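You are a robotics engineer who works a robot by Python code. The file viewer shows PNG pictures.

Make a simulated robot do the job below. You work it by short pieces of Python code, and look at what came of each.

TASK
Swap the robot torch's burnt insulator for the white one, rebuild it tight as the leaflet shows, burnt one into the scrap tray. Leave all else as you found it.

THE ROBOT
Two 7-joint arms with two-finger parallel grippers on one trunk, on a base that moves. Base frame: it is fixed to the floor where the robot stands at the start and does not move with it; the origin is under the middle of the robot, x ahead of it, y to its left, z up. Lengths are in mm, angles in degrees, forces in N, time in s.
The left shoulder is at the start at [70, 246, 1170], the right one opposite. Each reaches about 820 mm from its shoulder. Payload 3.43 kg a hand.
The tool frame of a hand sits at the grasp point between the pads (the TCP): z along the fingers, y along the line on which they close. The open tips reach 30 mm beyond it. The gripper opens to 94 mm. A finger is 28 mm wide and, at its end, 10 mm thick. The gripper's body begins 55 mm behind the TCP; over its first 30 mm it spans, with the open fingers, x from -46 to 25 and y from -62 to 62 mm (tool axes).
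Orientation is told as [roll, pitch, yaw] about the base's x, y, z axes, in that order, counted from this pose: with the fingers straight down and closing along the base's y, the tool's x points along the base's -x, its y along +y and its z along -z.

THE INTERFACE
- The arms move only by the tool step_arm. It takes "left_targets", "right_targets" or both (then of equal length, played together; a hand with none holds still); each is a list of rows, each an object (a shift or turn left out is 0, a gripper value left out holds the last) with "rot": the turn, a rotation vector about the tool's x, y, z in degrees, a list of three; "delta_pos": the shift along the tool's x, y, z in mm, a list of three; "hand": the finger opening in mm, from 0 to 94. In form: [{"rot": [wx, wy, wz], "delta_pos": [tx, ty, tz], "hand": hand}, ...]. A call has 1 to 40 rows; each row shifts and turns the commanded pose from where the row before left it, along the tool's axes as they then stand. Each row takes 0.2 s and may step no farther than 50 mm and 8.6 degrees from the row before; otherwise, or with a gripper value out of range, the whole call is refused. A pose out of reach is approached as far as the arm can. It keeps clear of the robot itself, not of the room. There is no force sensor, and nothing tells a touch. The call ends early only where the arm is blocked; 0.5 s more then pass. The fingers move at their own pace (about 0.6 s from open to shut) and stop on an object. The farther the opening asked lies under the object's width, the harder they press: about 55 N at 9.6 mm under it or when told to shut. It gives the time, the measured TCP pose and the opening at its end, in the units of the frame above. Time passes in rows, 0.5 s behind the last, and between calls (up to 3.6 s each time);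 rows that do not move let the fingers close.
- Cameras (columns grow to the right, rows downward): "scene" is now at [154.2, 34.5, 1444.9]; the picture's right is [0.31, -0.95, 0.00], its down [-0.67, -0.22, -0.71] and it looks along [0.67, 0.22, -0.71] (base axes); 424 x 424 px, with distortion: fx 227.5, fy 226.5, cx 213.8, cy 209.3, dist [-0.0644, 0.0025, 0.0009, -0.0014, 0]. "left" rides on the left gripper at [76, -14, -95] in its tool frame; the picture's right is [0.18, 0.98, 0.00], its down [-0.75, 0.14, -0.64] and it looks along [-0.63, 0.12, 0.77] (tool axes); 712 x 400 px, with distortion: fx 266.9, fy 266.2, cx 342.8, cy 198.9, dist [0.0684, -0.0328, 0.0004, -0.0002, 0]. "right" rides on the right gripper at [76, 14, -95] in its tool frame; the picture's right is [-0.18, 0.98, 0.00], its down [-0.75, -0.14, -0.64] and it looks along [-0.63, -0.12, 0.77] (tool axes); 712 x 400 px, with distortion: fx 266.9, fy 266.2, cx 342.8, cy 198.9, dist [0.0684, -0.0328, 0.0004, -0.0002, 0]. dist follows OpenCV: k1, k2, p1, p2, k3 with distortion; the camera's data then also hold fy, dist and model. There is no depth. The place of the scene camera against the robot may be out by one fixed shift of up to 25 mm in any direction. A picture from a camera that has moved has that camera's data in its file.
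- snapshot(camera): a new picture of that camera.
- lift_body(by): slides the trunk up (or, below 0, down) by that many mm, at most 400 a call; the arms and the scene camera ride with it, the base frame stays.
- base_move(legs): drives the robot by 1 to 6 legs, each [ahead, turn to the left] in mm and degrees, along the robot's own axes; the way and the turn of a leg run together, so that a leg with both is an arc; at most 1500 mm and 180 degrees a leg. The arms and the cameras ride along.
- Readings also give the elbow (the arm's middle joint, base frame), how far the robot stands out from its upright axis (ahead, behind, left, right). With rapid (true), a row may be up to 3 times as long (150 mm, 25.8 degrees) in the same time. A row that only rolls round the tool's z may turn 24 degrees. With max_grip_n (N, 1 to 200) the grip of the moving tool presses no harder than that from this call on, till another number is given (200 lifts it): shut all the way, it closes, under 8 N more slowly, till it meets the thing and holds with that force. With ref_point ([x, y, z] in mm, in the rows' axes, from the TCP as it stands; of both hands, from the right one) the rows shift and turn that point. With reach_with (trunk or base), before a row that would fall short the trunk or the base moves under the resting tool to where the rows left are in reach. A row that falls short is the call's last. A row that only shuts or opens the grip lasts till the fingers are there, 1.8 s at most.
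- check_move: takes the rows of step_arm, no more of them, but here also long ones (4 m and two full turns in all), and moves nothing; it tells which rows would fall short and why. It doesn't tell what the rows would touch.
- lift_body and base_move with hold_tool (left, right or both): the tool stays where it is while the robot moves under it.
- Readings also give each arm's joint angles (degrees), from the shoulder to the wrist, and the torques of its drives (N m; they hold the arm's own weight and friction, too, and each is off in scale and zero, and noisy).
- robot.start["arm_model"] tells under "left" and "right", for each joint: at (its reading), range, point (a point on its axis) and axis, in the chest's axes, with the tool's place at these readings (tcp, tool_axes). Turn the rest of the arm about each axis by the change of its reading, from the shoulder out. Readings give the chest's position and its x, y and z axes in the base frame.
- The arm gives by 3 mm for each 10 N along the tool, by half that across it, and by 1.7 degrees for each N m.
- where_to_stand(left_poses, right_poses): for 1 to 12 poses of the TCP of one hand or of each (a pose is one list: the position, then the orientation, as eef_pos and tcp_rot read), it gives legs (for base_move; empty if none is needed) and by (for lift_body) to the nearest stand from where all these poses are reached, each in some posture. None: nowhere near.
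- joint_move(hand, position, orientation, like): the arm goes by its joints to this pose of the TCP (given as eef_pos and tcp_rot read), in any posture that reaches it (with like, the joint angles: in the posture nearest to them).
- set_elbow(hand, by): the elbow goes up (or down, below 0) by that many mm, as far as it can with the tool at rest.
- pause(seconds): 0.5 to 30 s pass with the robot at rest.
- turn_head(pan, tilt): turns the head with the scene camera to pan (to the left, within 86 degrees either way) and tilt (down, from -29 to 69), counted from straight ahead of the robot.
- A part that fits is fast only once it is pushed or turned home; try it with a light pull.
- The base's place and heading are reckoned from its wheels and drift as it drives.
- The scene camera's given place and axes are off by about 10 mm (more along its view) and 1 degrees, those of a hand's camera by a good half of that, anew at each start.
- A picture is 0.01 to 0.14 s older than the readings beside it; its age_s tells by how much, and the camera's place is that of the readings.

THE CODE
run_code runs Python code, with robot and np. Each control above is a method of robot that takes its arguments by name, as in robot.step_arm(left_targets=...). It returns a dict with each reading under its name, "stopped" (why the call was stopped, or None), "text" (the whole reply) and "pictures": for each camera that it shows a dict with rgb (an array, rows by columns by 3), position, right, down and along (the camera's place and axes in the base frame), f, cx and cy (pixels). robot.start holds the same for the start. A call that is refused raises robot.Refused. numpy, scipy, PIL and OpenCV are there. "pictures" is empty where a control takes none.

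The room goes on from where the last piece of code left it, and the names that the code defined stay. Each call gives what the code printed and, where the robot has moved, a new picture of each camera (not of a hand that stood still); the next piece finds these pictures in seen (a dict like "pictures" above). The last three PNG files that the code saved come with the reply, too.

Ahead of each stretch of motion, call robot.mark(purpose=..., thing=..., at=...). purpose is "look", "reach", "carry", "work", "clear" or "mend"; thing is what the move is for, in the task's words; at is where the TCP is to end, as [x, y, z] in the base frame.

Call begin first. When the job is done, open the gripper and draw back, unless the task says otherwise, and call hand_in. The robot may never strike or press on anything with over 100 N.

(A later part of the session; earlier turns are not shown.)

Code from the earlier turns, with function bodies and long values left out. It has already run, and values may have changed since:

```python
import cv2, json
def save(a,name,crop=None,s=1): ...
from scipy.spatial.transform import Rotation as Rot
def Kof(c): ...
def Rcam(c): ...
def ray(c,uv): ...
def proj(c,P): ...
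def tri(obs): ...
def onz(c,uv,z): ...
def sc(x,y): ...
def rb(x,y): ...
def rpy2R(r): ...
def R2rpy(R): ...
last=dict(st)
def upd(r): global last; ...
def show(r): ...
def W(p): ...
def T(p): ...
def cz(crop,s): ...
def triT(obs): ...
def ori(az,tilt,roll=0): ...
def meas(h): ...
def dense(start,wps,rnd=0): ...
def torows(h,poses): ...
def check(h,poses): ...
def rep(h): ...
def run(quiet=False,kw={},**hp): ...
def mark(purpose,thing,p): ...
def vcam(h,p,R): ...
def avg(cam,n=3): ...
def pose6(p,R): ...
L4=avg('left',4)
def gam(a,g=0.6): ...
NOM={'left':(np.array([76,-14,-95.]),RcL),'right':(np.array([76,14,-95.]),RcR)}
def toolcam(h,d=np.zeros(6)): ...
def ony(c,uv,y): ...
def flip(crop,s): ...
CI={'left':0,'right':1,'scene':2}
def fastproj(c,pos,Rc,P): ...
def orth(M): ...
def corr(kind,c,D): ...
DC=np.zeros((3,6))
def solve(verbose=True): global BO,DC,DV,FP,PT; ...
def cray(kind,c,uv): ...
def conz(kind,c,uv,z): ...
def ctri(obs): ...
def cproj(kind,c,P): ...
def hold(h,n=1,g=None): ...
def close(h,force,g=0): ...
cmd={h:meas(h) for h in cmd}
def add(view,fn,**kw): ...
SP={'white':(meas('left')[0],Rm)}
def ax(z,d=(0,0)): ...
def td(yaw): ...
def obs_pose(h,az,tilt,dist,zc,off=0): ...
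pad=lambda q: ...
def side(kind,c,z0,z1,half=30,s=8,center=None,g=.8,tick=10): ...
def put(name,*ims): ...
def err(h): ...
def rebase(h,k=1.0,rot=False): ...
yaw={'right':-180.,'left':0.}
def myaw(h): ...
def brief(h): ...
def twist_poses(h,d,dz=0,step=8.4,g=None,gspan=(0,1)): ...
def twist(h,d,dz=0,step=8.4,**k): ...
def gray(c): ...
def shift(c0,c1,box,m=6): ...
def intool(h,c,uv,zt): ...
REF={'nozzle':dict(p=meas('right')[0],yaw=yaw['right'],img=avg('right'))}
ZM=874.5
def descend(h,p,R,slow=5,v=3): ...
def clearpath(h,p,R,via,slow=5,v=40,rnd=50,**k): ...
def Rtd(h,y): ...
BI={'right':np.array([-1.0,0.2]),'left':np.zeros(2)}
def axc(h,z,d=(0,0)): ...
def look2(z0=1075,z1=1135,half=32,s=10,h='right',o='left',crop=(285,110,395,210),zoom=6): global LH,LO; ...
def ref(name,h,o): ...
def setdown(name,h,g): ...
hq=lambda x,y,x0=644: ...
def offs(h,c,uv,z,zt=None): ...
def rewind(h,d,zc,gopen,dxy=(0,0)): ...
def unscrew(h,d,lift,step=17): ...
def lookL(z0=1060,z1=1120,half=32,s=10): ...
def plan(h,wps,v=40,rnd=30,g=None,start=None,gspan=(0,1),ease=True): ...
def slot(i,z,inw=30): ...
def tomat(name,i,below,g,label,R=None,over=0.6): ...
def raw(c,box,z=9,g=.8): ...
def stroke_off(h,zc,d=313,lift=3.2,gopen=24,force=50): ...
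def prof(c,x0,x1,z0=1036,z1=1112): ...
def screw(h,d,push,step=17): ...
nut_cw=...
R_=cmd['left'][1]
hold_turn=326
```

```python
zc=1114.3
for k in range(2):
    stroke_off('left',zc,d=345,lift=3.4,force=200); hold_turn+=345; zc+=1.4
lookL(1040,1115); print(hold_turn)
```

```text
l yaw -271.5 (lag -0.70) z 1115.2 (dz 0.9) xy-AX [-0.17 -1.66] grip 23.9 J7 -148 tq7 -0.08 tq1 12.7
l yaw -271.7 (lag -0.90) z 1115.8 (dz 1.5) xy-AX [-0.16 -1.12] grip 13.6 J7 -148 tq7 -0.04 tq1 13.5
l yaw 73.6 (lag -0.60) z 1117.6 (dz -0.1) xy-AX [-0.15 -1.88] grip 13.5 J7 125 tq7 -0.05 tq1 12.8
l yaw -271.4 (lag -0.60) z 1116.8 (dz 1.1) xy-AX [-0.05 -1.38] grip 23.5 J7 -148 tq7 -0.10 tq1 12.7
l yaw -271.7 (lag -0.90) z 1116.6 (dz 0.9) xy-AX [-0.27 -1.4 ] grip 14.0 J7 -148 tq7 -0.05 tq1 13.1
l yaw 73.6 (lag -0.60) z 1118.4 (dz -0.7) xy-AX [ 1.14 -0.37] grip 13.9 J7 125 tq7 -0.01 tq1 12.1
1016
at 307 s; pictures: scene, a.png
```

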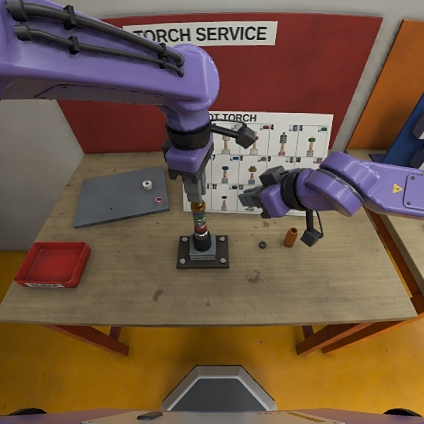

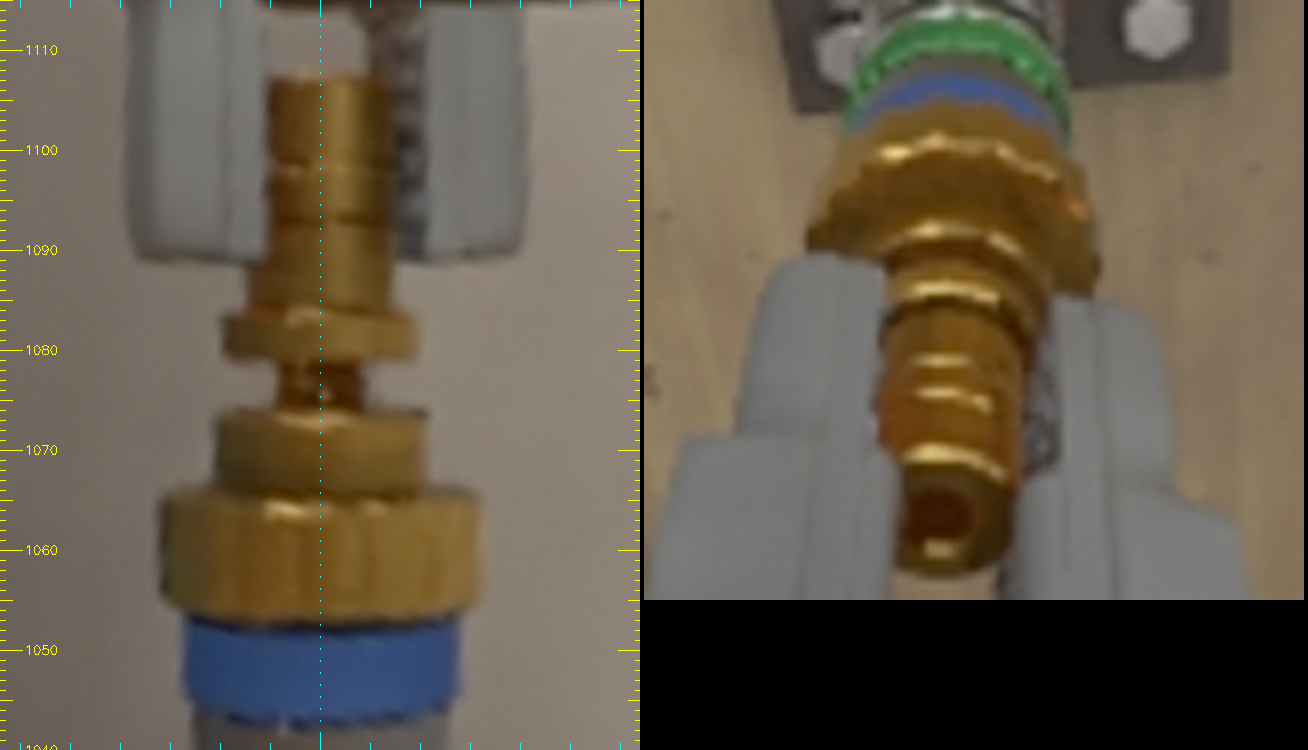

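```python
rewind('left',-345,1116.6,24)
run(quiet=True,left=hold('left',1,0)); brief('left'); ref('holder','left','right')
unscrew('left',345,4.5); hold_turn+=345
lookL(1040,1115); print(hold_turn)
```

```text
l yaw -271.5 (lag -0.70) z 1117.8 (dz 1.2) xy-AX [ 1.11 -0.68] grip 24.0 J7 -148 tq7 -0.11 tq1 12.6
l yaw -271.6 (lag -0.80) z 1117.1 (dz 0.5) xy-AX [ 0.17 -1.37] grip 14.1 J7 -148 tq7 -0.05 tq1 13.2
l yaw 73.9 (lag -0.30) z 1120.2 (dz -0.9) xy-AX [ 0.67 -0.71] grip 14.0 J7 125 tq7 -0.03 tq1 13.1
1361
at 317 s; pictures: scene, a.png
```

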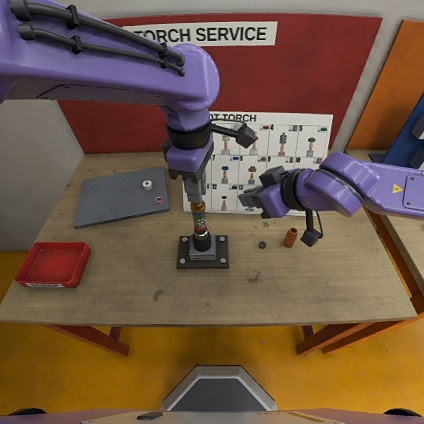

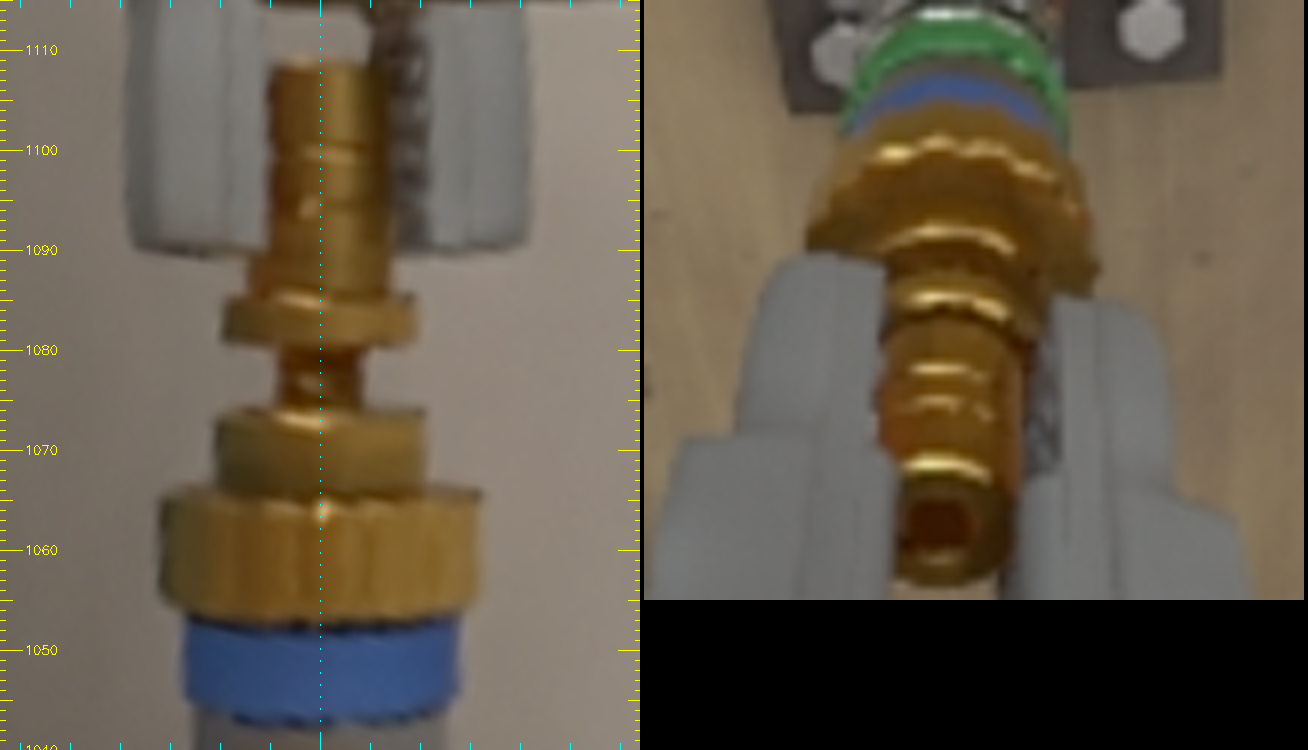

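```python
rewind('left',-345,1118.0,24)
run(quiet=True,left=hold('left',1,0)); brief('left'); ref('holder','left','right')
unscrew('left',194,4.2); hold_turn+=194
lookL(1040,1115); print(hold_turn)
```

```text
l yaw -271.6 (lag -0.80) z 1119.2 (dz 1.2) xy-AX [ 1.12 -0.14] grip 24.3 J7 -149 tq7 -0.06 tq1 13.4
l yaw -271.6 (lag -0.80) z 1119.1 (dz 1.1) xy-AX [0.22 0.02] grip 14.1 J7 -149 tq7 -0.03 tq1 13.3
l yaw -77.4 (lag -0.60) z 1122.9 (dz 0.7) xy-AX [ 0.74 -1.06] grip 14.1 J7 8 tq7 -0.05 tq1 12.0
1555
at 325 s; pictures: scene, left, a.png
```

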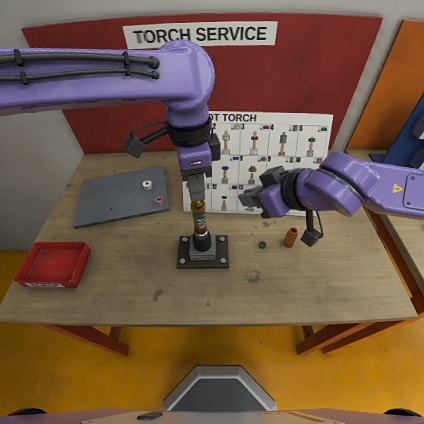

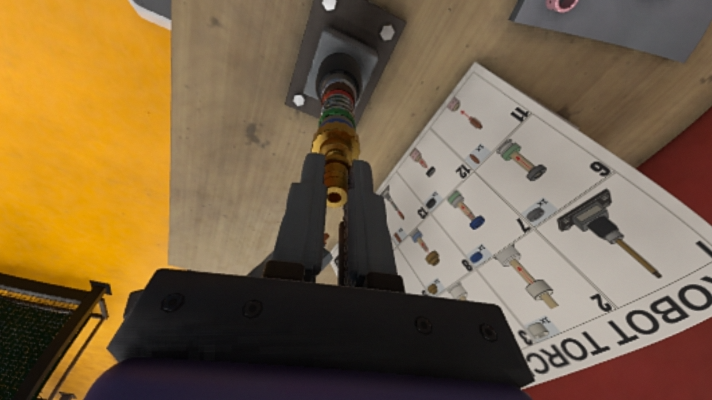

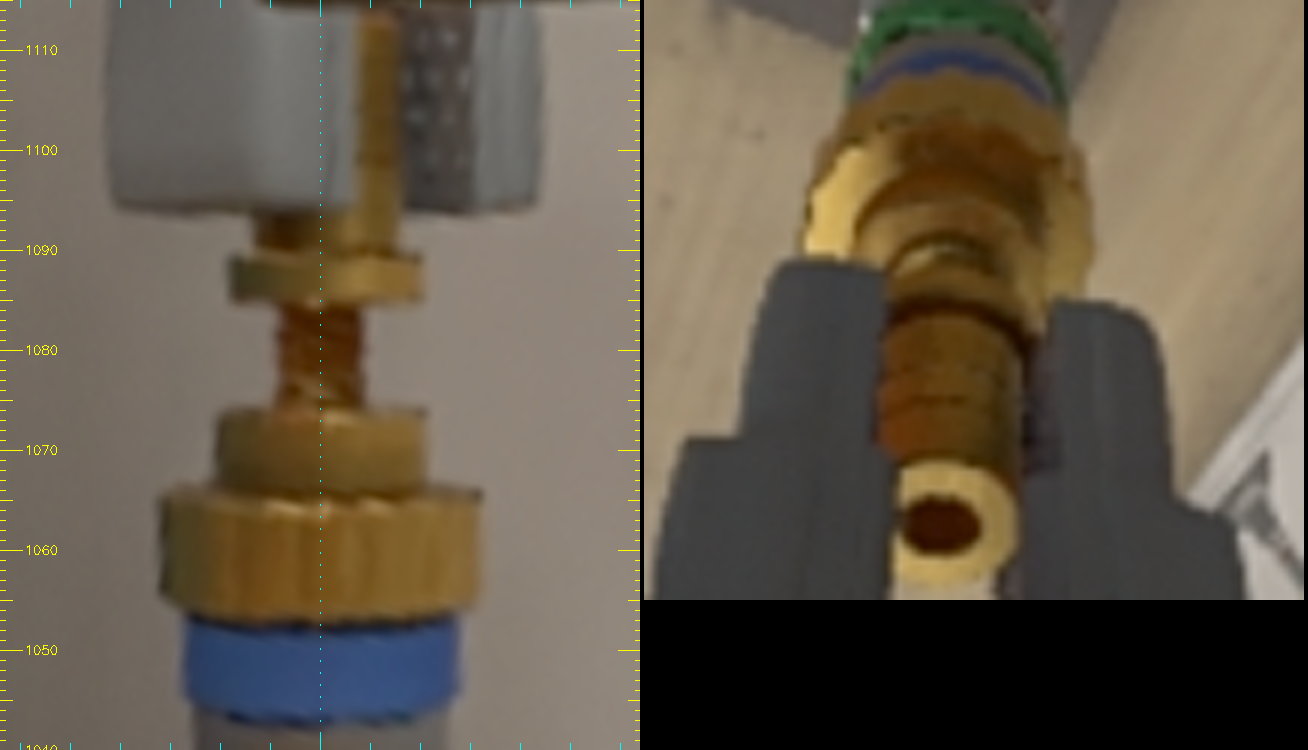

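```python
ref('holder_free','left','right')
mark('carry','tip holder',slot(1,912))
R_=Rtd('left',-77); yaw['left']=-77
run(left=plan('left',[(axc('left',1140),R_)],v=6))
lookL(1040,1115); REF['holder']['up']=LH; REF['holder']['upo']=LO; REF['holder']['upcmd']=cmd['left'][0].copy()
print(Rot.from_matrix(td(-77).T@cmd['left'][1]).as_rotvec(degrees=True))
```

```text
left t 326.6 pos [ 518.86    36.148 1141.8  ] err [ 1.86  -0.952  1.8  ] roterr [ 0.  -0.1  0.5] grip 14.1 q [137.4, 16.9, 59.5, 91.4, -15.8, -95.5, 9.0] tq [11.15, 1.94, 9.03, -5.57, -0.03, -0.14, -0.05]
[0. 0. 0.]
at 327 s; pictures: scene, left, a.png
```

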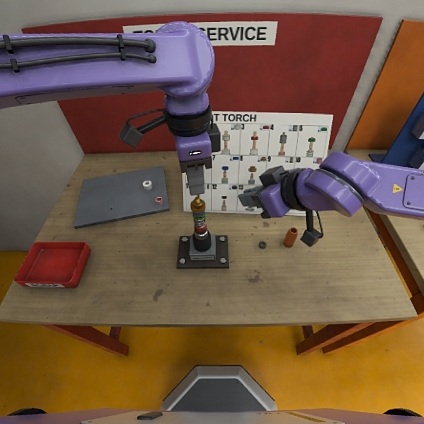

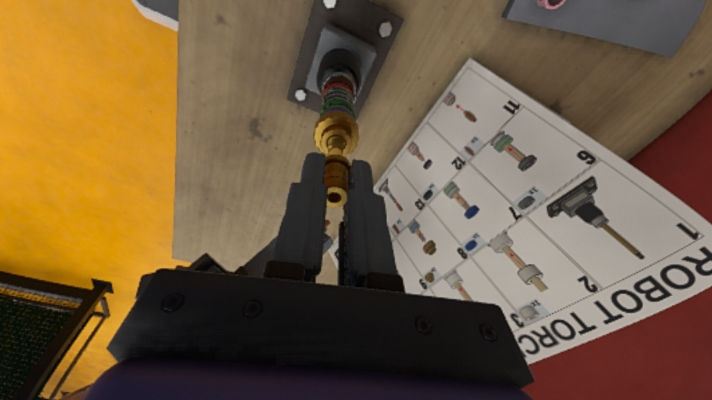

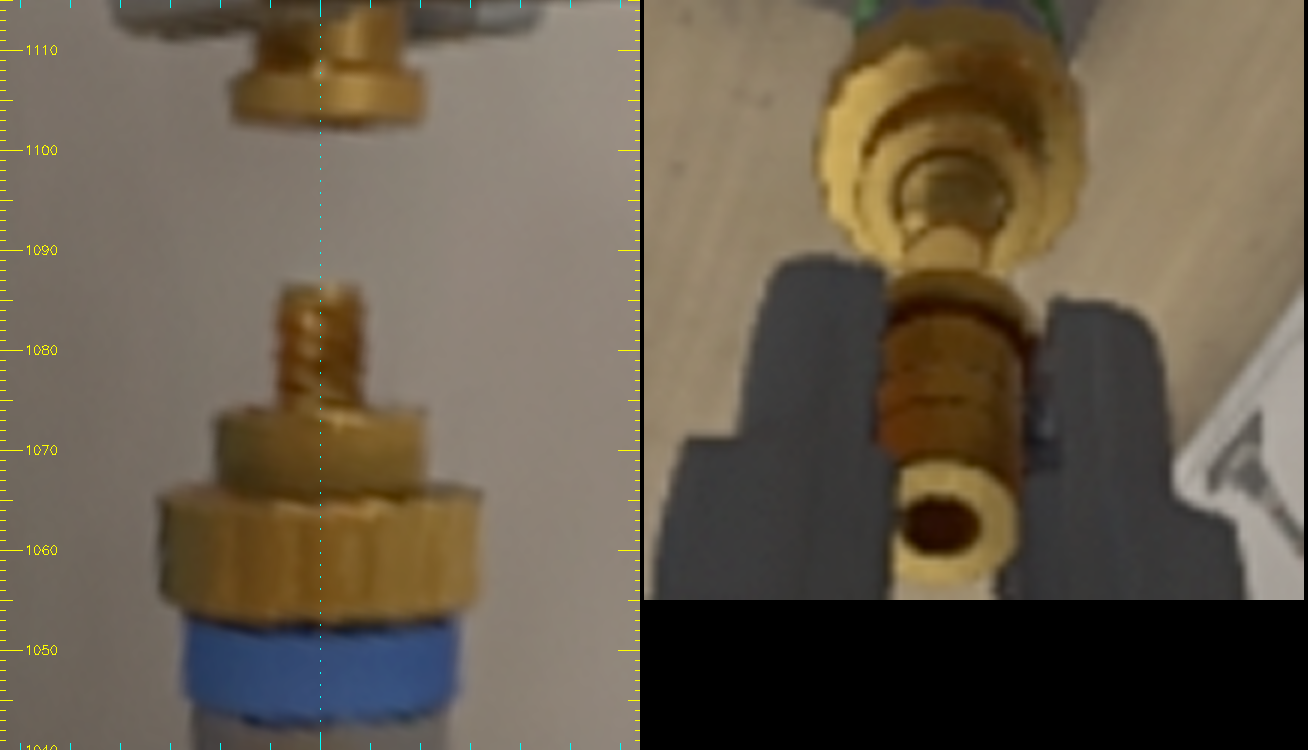

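```python
tomat('holder',1,38.0,28,'tip holder',over=0.8)
```

```text
left t 329.8 pos [686.337 221.378 913.8  ] err [ 3.259 -3.66   2.1  ] roterr [ 0.101 -0.2    0.4  ] grip 14.1 q [102.8, 23.7, 51.6, 59.8, -38.1, -81.3, -27.5] tq [15.61, -1.42, 8.45, -3.62, -0.03, -0.03, -0.03]
holder set [686.337 221.378 913.8  ] open [686.652 221.353 911.8  ] cmd [683.078 225.038 911.7  ]
at 330 s; pictures: scene, left, b.png
```

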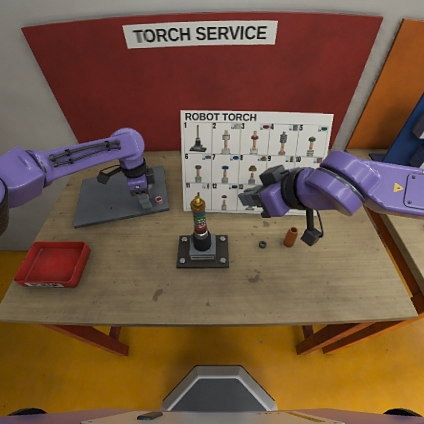

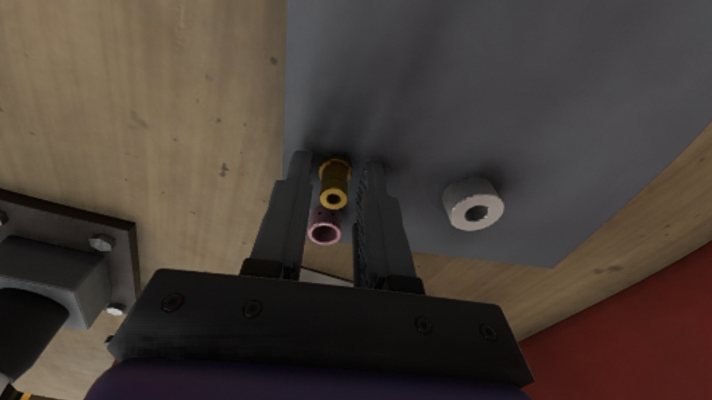

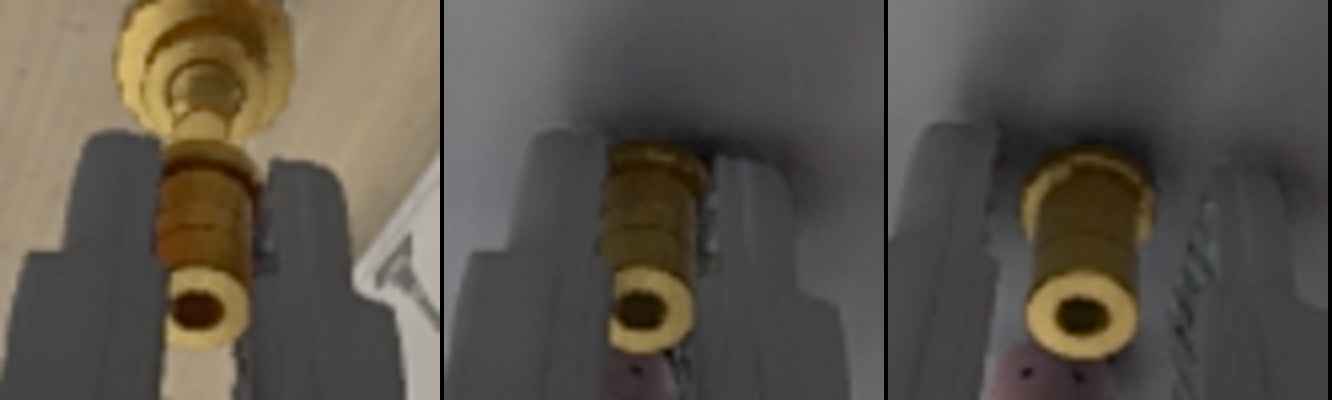

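```python
mark('reach','knurled nut',ax(1086))
p=cmd['left'][0]
run(left=plan('left',[(p+[0,0,70],td(-77)),([610,130,1110],td(-155)),(axc('left',1145,(20,20)),td(-230)),(axc('left',1130),td(-252))],rnd=40,v=46,g=44,gspan=(.3,1))); yaw['left']=-252
lookL(1040,1115)
```

```text
left t 336.0 pos [ 515.941   36.947 1130.8  ] err [-1.059 -0.153  0.8  ] roterr [-0.   0.1  0.5] grip 43.6 q [107.1, 23.9, 94.4, 92.4, -29.8, -125.0, -138.0] tq [12.27, 0.13, 11.99, -1.75, 0.02, -0.06, -0.11]
at 336 s; pictures: scene, left, a.png
```

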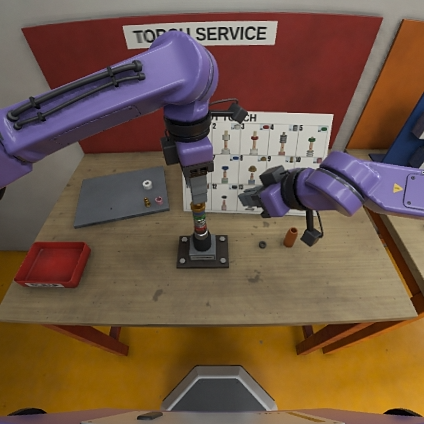

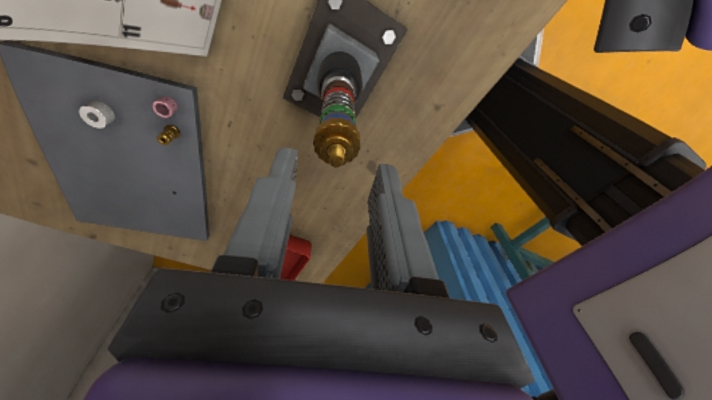

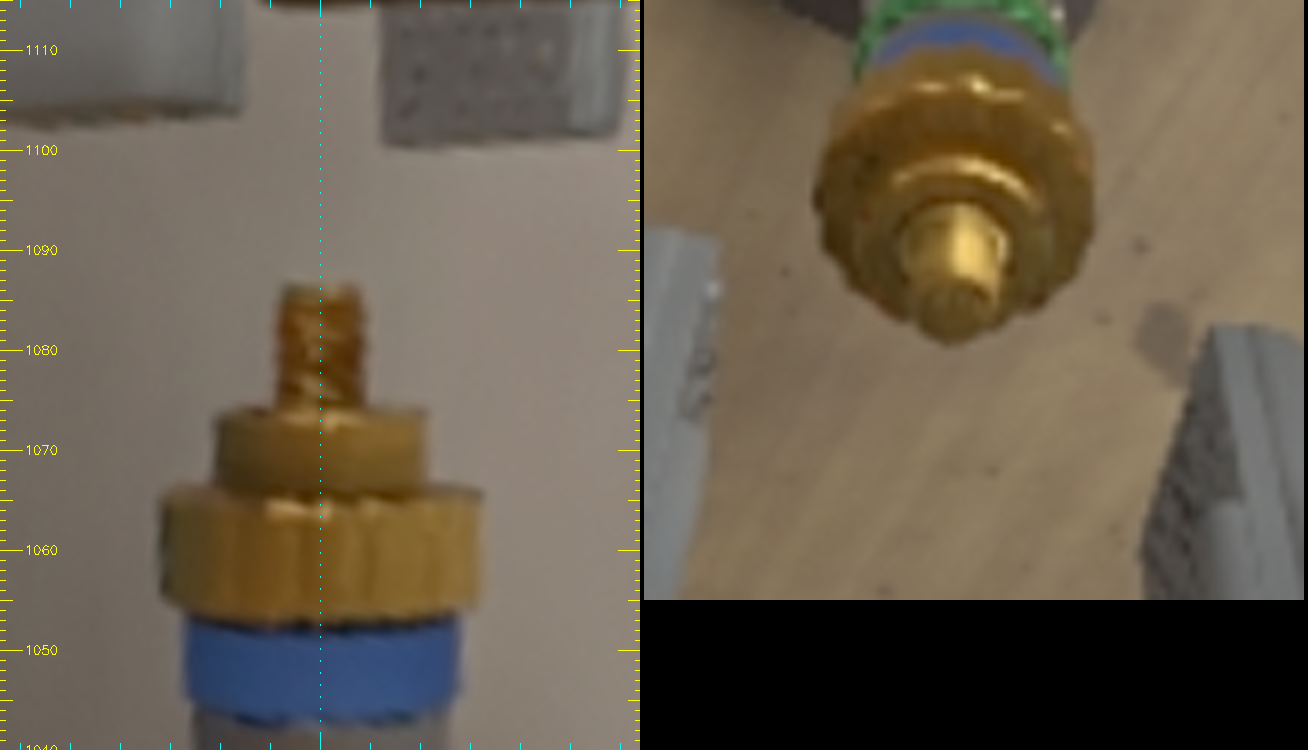

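```python
ZS=1085.6
m=offs('left',LH,hq(953,301),ZS,1131.4-ZS)
BI['left']=BI['left']+np.round(m*.7,1); print(BI)
run(quiet=True,left=plan('left',[(axc('left',1084.3),td(-252))],v=16))
mark('work','knurled nut',ax(1092))
run(quiet=True,kw=dict(max_grip_n=45),left=hold('left',1,0)); brief('left')
unscrew('left',330,2.8); nut_turn=330
lookL(1040,1100)
```

```text
tool [ 1.14  0.37 45.8 ] move [ 0.02 -1.27] axis [-1.64 -1.32]
{'right': array([0. , 0.6]), 'left': array([-0.6, -0.8])}
l yaw -252.5 (lag -0.50) z 1085.1 (dz 0.8) xy-AX [-0.1  -1.25] grip 29.1 J7 -140 tq7 -0.09 tq1 12.7
l yaw 77.4 (lag -0.60) z 1086.1 (dz -1.0) xy-AX [ 1.1  -2.52] grip 28.9 J7 128 tq7 -0.02 tq1 11.6
at 343 s; pictures: scene, left, a.png
```

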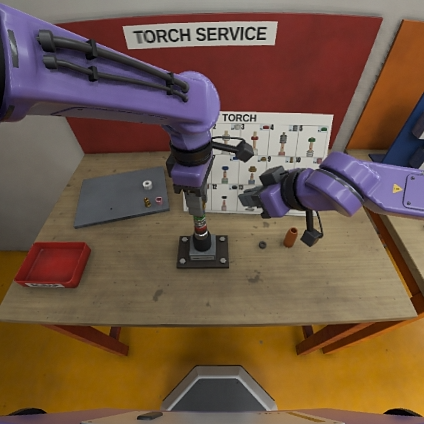

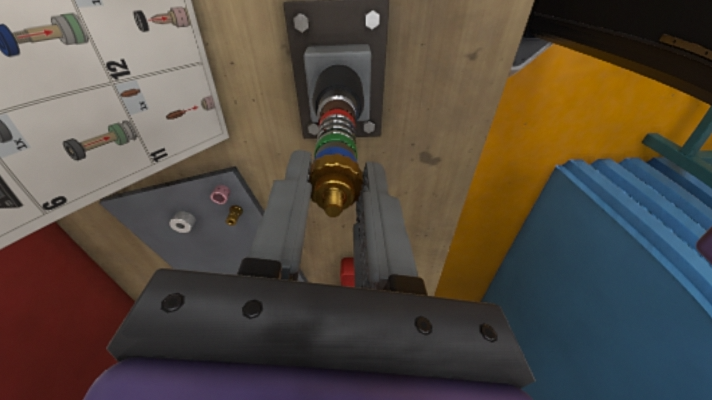

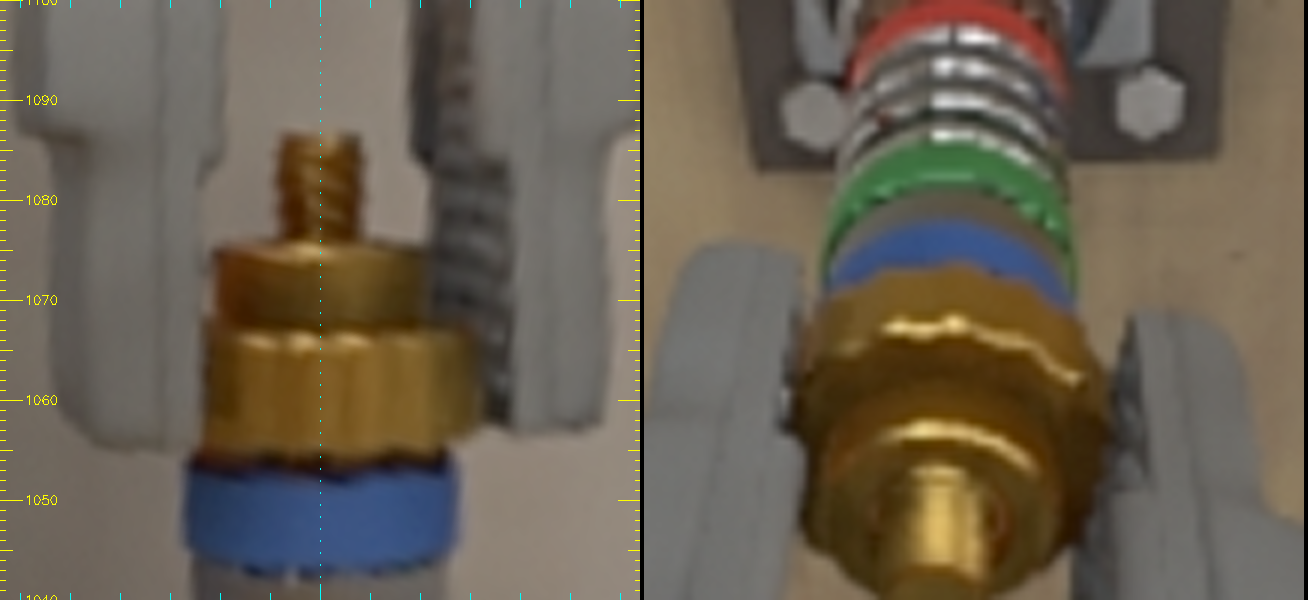

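```python
zc=1087.5
for k in range(2):
    stroke_off('left',zc,d=360,lift=2.8,gopen=42,force=45); nut_turn+=360; zc+=1.5
lookL(1040,1100); print(nut_turn)
```

```text
l yaw -282.4 (lag -0.40) z 1088.4 (dz 0.9) xy-AX [ 1.03 -0.1 ] grip 41.9 J7 -160 tq7 -0.10 tq1 12.5
l yaw -282.5 (lag -0.50) z 1088.2 (dz 0.7) xy-AX [ 0.59 -0.13] grip 29.3 J7 -161 tq7 -0.05 tq1 13.5
l yaw 77.2 (lag -0.80) z 1089.6 (dz -0.7) xy-AX [-0.68 -0.57] grip 29.3 J7 128 tq7 0.00 tq1 12.2
l yaw -282.7 (lag -0.70) z 1089.7 (dz 0.7) xy-AX [-0.24 -0.54] grip 41.9 J7 -161 tq7 -0.07 tq1 12.4
l yaw -282.8 (lag -0.80) z 1089.5 (dz 0.5) xy-AX [-0.65 -0.48] grip 29.0 J7 -161 tq7 -0.08 tq1 13.3
l yaw 77.6 (lag -0.40) z 1091.2 (dz -0.6) xy-AX [ 0.33 -1.  ] grip 28.9 J7 127 tq7 -0.01 tq1 11.3
1050
at 364 s; pictures: scene, left, a.png
```

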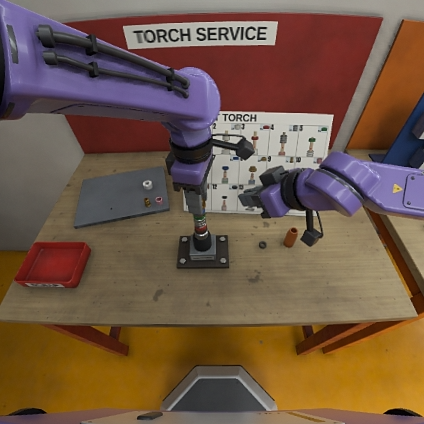

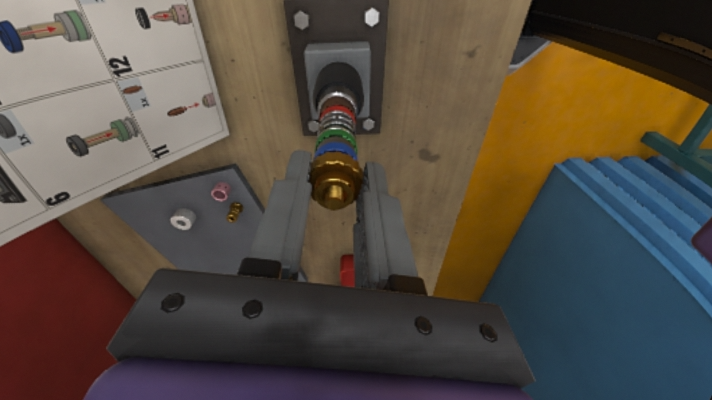

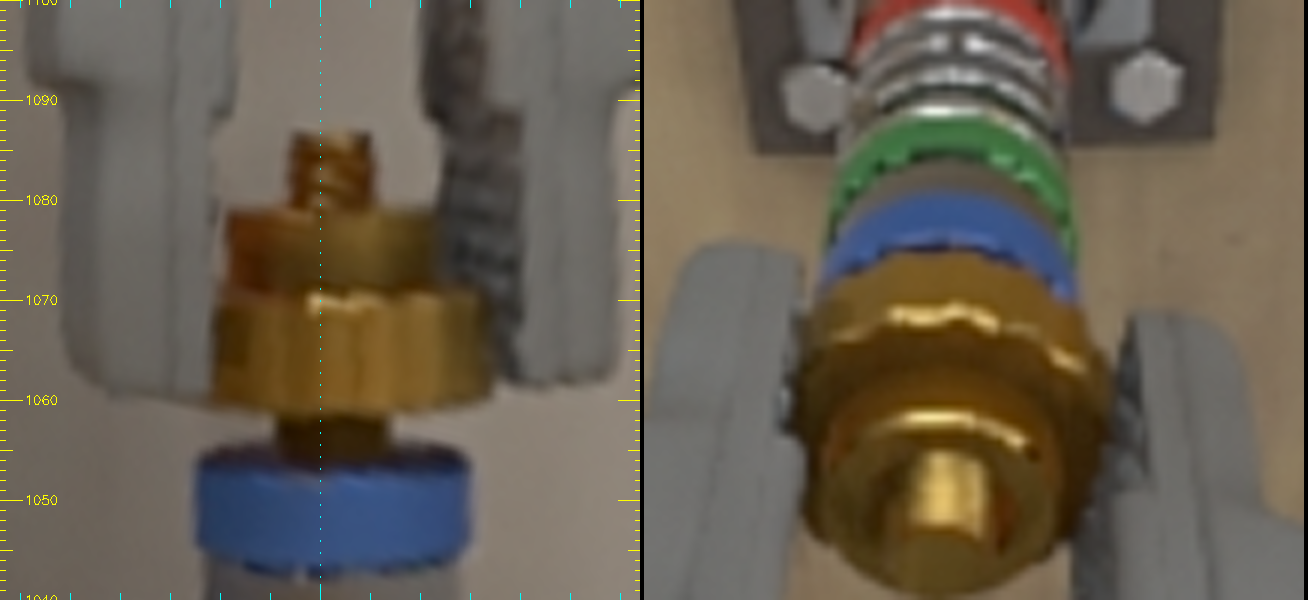

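```python
rewind('left',-360,1091.3,42)
run(quiet=True,left=hold('left',1,0)); brief('left'); ref('nut','left','right')
unscrew('left',394,3.8); nut_turn+=394
lookL(1040,1100); print(nut_turn)
```

```text
l yaw -282.6 (lag -0.60) z 1092.4 (dz 1.1) xy-AX [ 0.72 -2.14] grip 41.9 J7 -161 tq7 -0.08 tq1 12.5
l yaw -282.7 (lag -0.70) z 1092.2 (dz 0.9) xy-AX [ 0.18 -2.13] grip 28.8 J7 -161 tq7 -0.15 tq1 13.0
l yaw 111.5 (lag -0.50) z 1096.0 (dz 0.9) xy-AX [ 1.31 -0.98] grip 28.8 J7 156 tq7 -0.05 tq1 10.5
1444
at 375 s; pictures: scene, left, a.png
```

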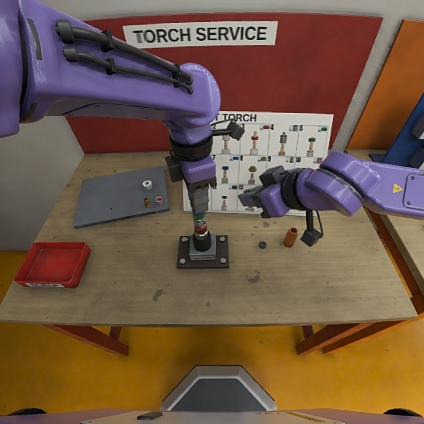

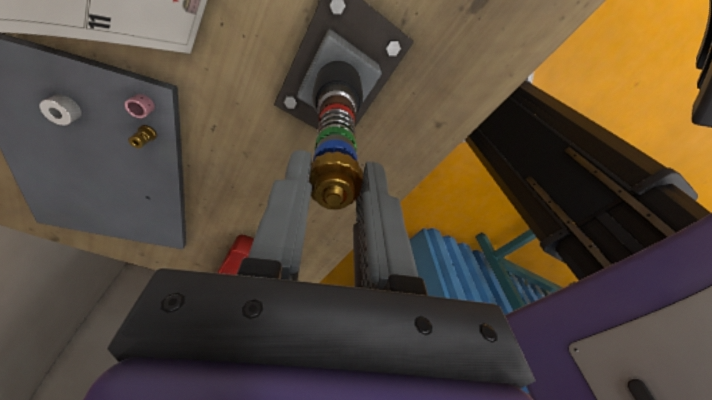

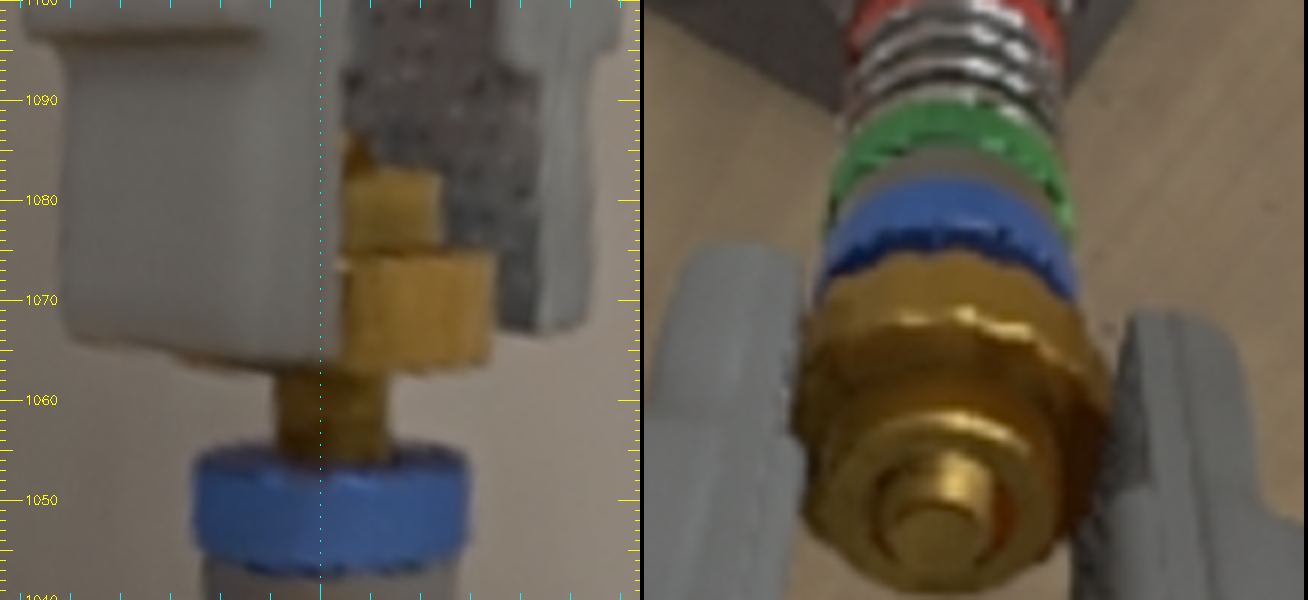

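```python
ref('nut_free','left','right')
mark('carry','knurled nut',slot(2,906))
run(left=plan('left',[(axc('left',1110),cmd['left'][1]),(axc('left',1130),td(103))],v=8,rnd=3)); yaw['left']=103
lookL(1040,1115); REF['nut']['up']=LH; REF['nut']['upo']=LO; REF['nut']['upcmd']=cmd['left'][0].copy()
```

```text
left t 377.4 pos [ 518.006   36.183 1130.6  ] err [ 1.006 -0.017  0.6  ] roterr [-0.2   -0.001  0.5  ] grip 28.8 q [161.0, -10.3, 25.6, 92.2, 23.1, -78.5, 152.0] tq [9.79, 5.28, 0.35, -7.81, 0.01, -0.13, -0.02]
at 377 s; pictures: scene, left, a.png
```

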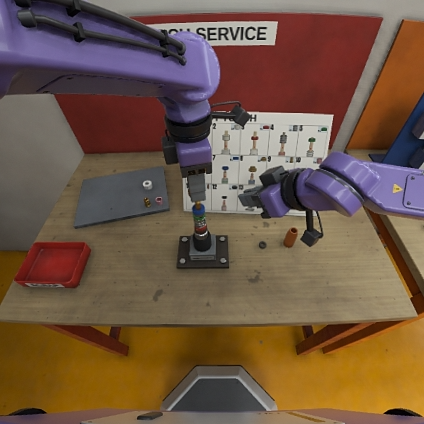

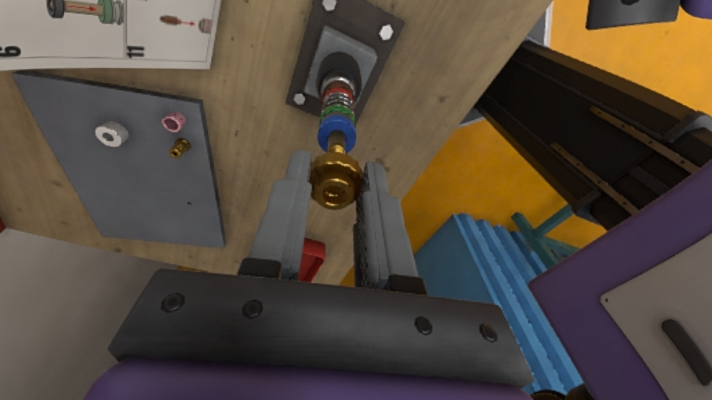

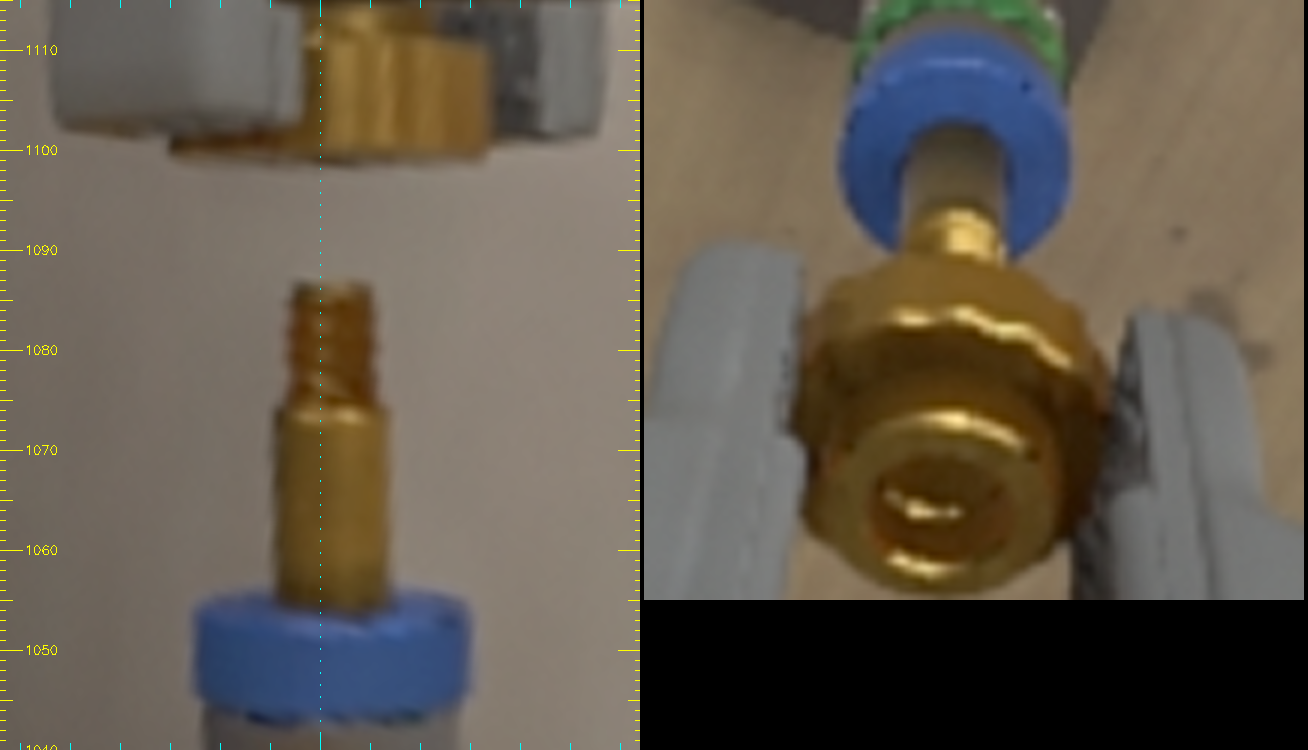

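```python
def tomat(name,i,below,g,label,y=-77,over=0.6):
    R=td(y); p=slot(i,ZM+below-over); z=cmd['left'][0][2]
    ps=clearpath('left',p,R,[(ax(z+5)+(p-ax(0))*[.35,.35,0],R),(p+[0,0,90],R)])
    t=robot.check_move(left_targets=torows('left',ps))['text']
    if 'every row' not in t: print(t); return
    mark('carry',label,p)
    run(left=ps); yaw['left']=y
    mark('clear',label,p+[0,0,60]); setdown(name,'left',g)
    put('b.png',*[cv2.resize(gam(c['rgb'],.7)[120:220,285:395],None,fx=4,fy=4,interpolation=cv2.INTER_CUBIC) for c in (REF[name]['up'],SP[name]['img'],SP[name]['img_open'])])
tomat('nut',2,31.6,43,'knurled nut',y=103,over=0.5)
```

```text
left t 380.7 pos [677.229 260.723 905.9  ] err [ 3.191 -3.275  0.3  ] roterr [-0.2   -0.101  0.5  ] grip 28.8 q [116.3, 5.3, 5.1, 63.0, 8.4, -63.0, 122.3] tq [15.52, -1.03, 1.61, -6.04, 0.01, 0.04, -0.09]
nut set [677.229 260.723 905.9  ] open [677.413 260.645 905.7  ] cmd [674.038 263.998 905.6  ]
at 382 s; pictures: scene, left, b.png
```

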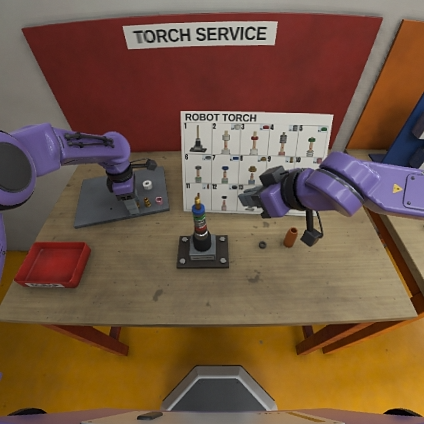

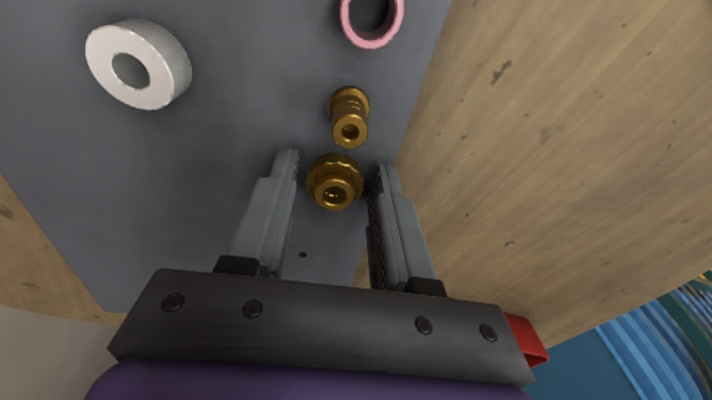

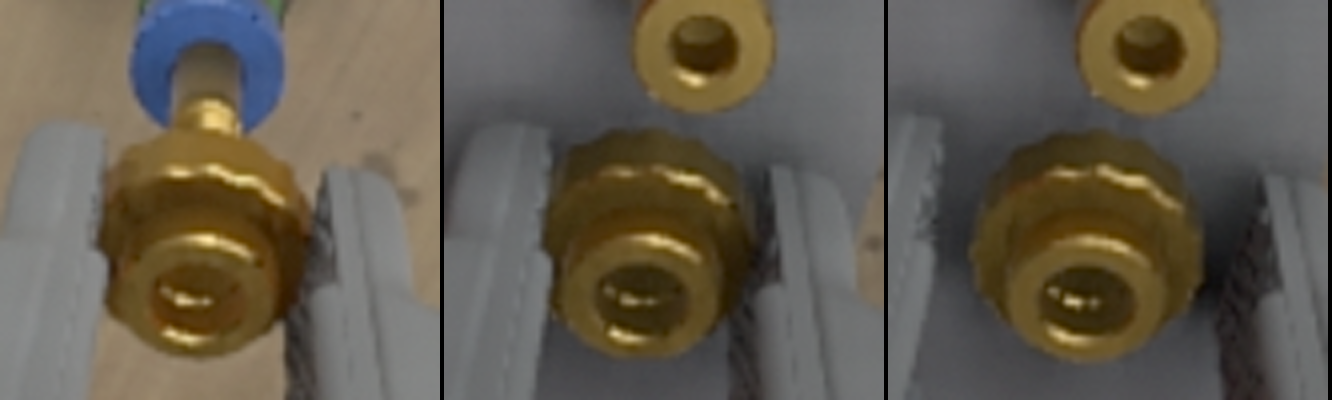

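```python
def backto(zc,label,g=40,y=-77):
    p=cmd['left'][0]; y0=yaw['left']
    mark('reach',label,ax(zc))
    f=lambda t: td(y0+(y-y0)*t)
    run(left=plan('left',[(p+[0,0,70],f(0)),(p*[.55,.55,0]+ax(0)*.45+[0,0,1115],f(.45)),(axc('left',1150,(8,8)),f(.92)),(axc('left',1125),f(1))],rnd=30,v=46,g=g,gspan=(.3,1))+plan('left',[(axc('left',zc),f(1))],v=20,start=(axc('left',1125),f(1)))); yaw['left']=y
BI['left']=np.array([-1.2,0.0])
backto(1075.8,'blue ring')
lookL(1020,1095)
```

```text
left t 388.4 pos [ 515.775   36.04  1077.2  ] err [-0.625 -0.96   1.4  ] roterr [ 0.201 -0.099  0.8  ] grip 40.1 q [132.3, 17.6, 57.7, 96.6, -24.8, -86.5, 8.4] tq [11.26, 0.95, 8.98, -5.11, -0.06, -0.02, -0.08]
at 388 s; pictures: scene, left, a.png
```

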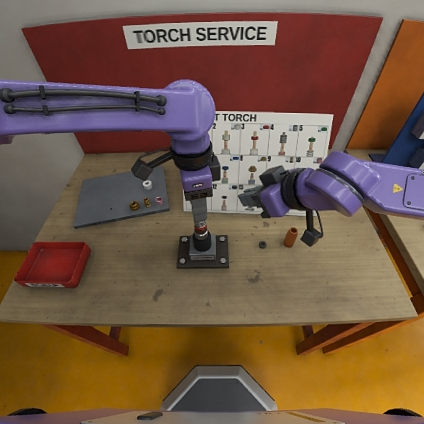

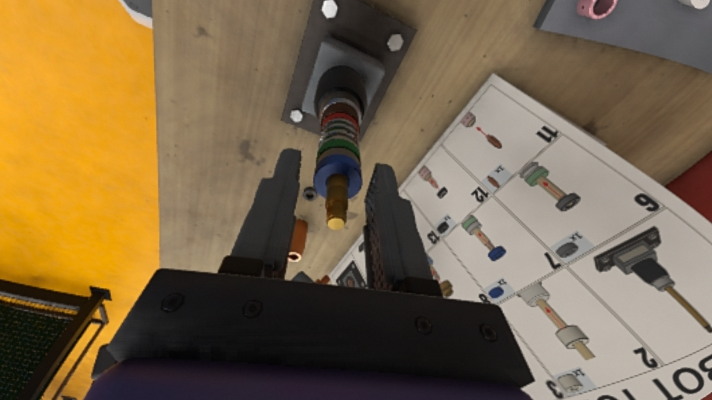

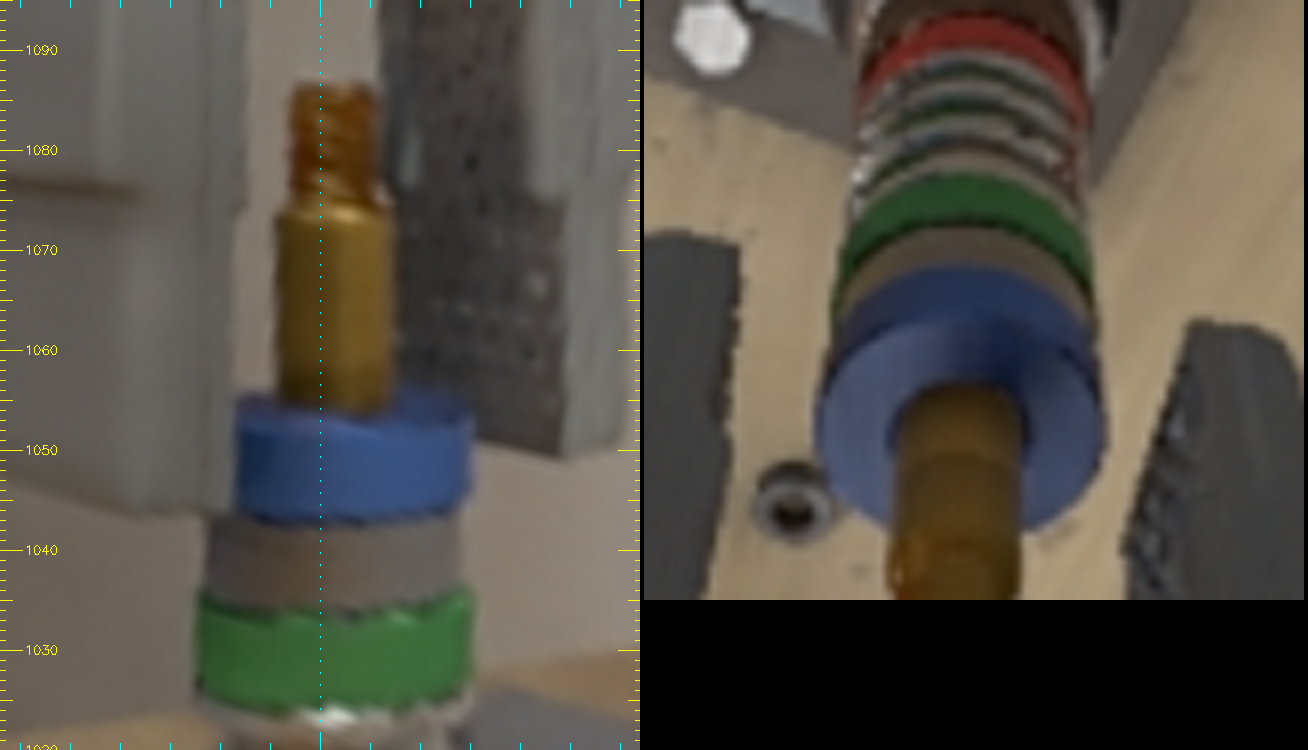

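```python
from scipy.ndimage import map_coordinates, gaussian_filter
def tproj(h,P):
    d=DC[CI[h]];Rc=NOM[h][1]; return fastproj(L4,NOM[h][0]+Rc@d[:3],Rc@Rot.from_rotvec(d[3:],degrees=True).as_matrix(),np.array(P,float))
def circ(c0,r,angs,E=np.eye(3)):
    a=np.radians(angs); return np.array(c0)+r*(np.cos(a)[:,None]*E[:,0]+np.sin(a)[:,None]*E[:,1])
def fitcirc(h,c,items,rng=3,E=np.eye(3),c0=(0,0,0),show=True,crop=(285,120,395,240),zoom=6):
    "items: (depth along E z, radius, angles); finds the shift in E's x,y that best lays the circles on edges"
    im=gaussian_filter(gam(c['rgb'],.7).astype(float),(.5,.5,0))
    def sc_(dx,dy):
        s=0
        for z,r,angs in items:
            cc=np.array(c0)+E@np.array([dx,dy,z]); a=tproj(h,circ(cc,r-.45,angs,E)); b=tproj(h,circ(cc,r+.45,angs,E))
            d=np.stack([map_coordinates(im[...,k],[a[:,1],a[:,0]],order=1)-map_coordinates(im[...,k],[b[:,1],b[:,0]],order=1) for k in range(3)],1)
            s+=np.sqrt(np.linalg.norm(d,axis=1)).sum()
        return s
    g=np.arange(-rng,rng+.01,.5); best=max((sc_(x,y),x,y) for x in g for y in g)
    g2=np.arange(-.5,.51,.1); best=max((sc_(best[1]+x,best[2]+y),best[1]+x,best[2]+y) for x in g2 for y in g2)
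    v=cv2.resize(gam(c['rgb'],.7)[crop[1]:crop[3],crop[0]:crop[2]],None,fx=zoom,fy=zoom,interpolation=cv2.INTER_CUBIC)
    for z,r,angs in items:
        for u in tproj(h,circ(np.array(c0)+E@np.array([best[1],best[2],z]),r,angs[::2],E)): cv2.circle(v,(int((u[0]-crop[0]+.5)*zoom),int((u[1]-crop[1]+.5)*zoom)),1,(255,0,255),-1)
    return np.array(best[1:]),v
ALL=np.arange(0,360,5.); FAR=np.arange(95,266,5.); NEAR=np.arange(-80,81,5.)
zt_=1076.9
d1,v1=fitcirc('left',LH,[(zt_-1053.8,13.6,np.r_[np.arange(60,150,4.),np.arange(210,300,4.)]),(zt_-1044.8,13.6,NEAR)])
d2,v2=fitcirc('left',LH,[(zt_-ZS,4.0,ALL)])
print(d1,d2); put('a.png',v1,v2)
```

```text
[0.4 1.6] [-0.3  1.4]
at 388 s; pictures: a.png
```

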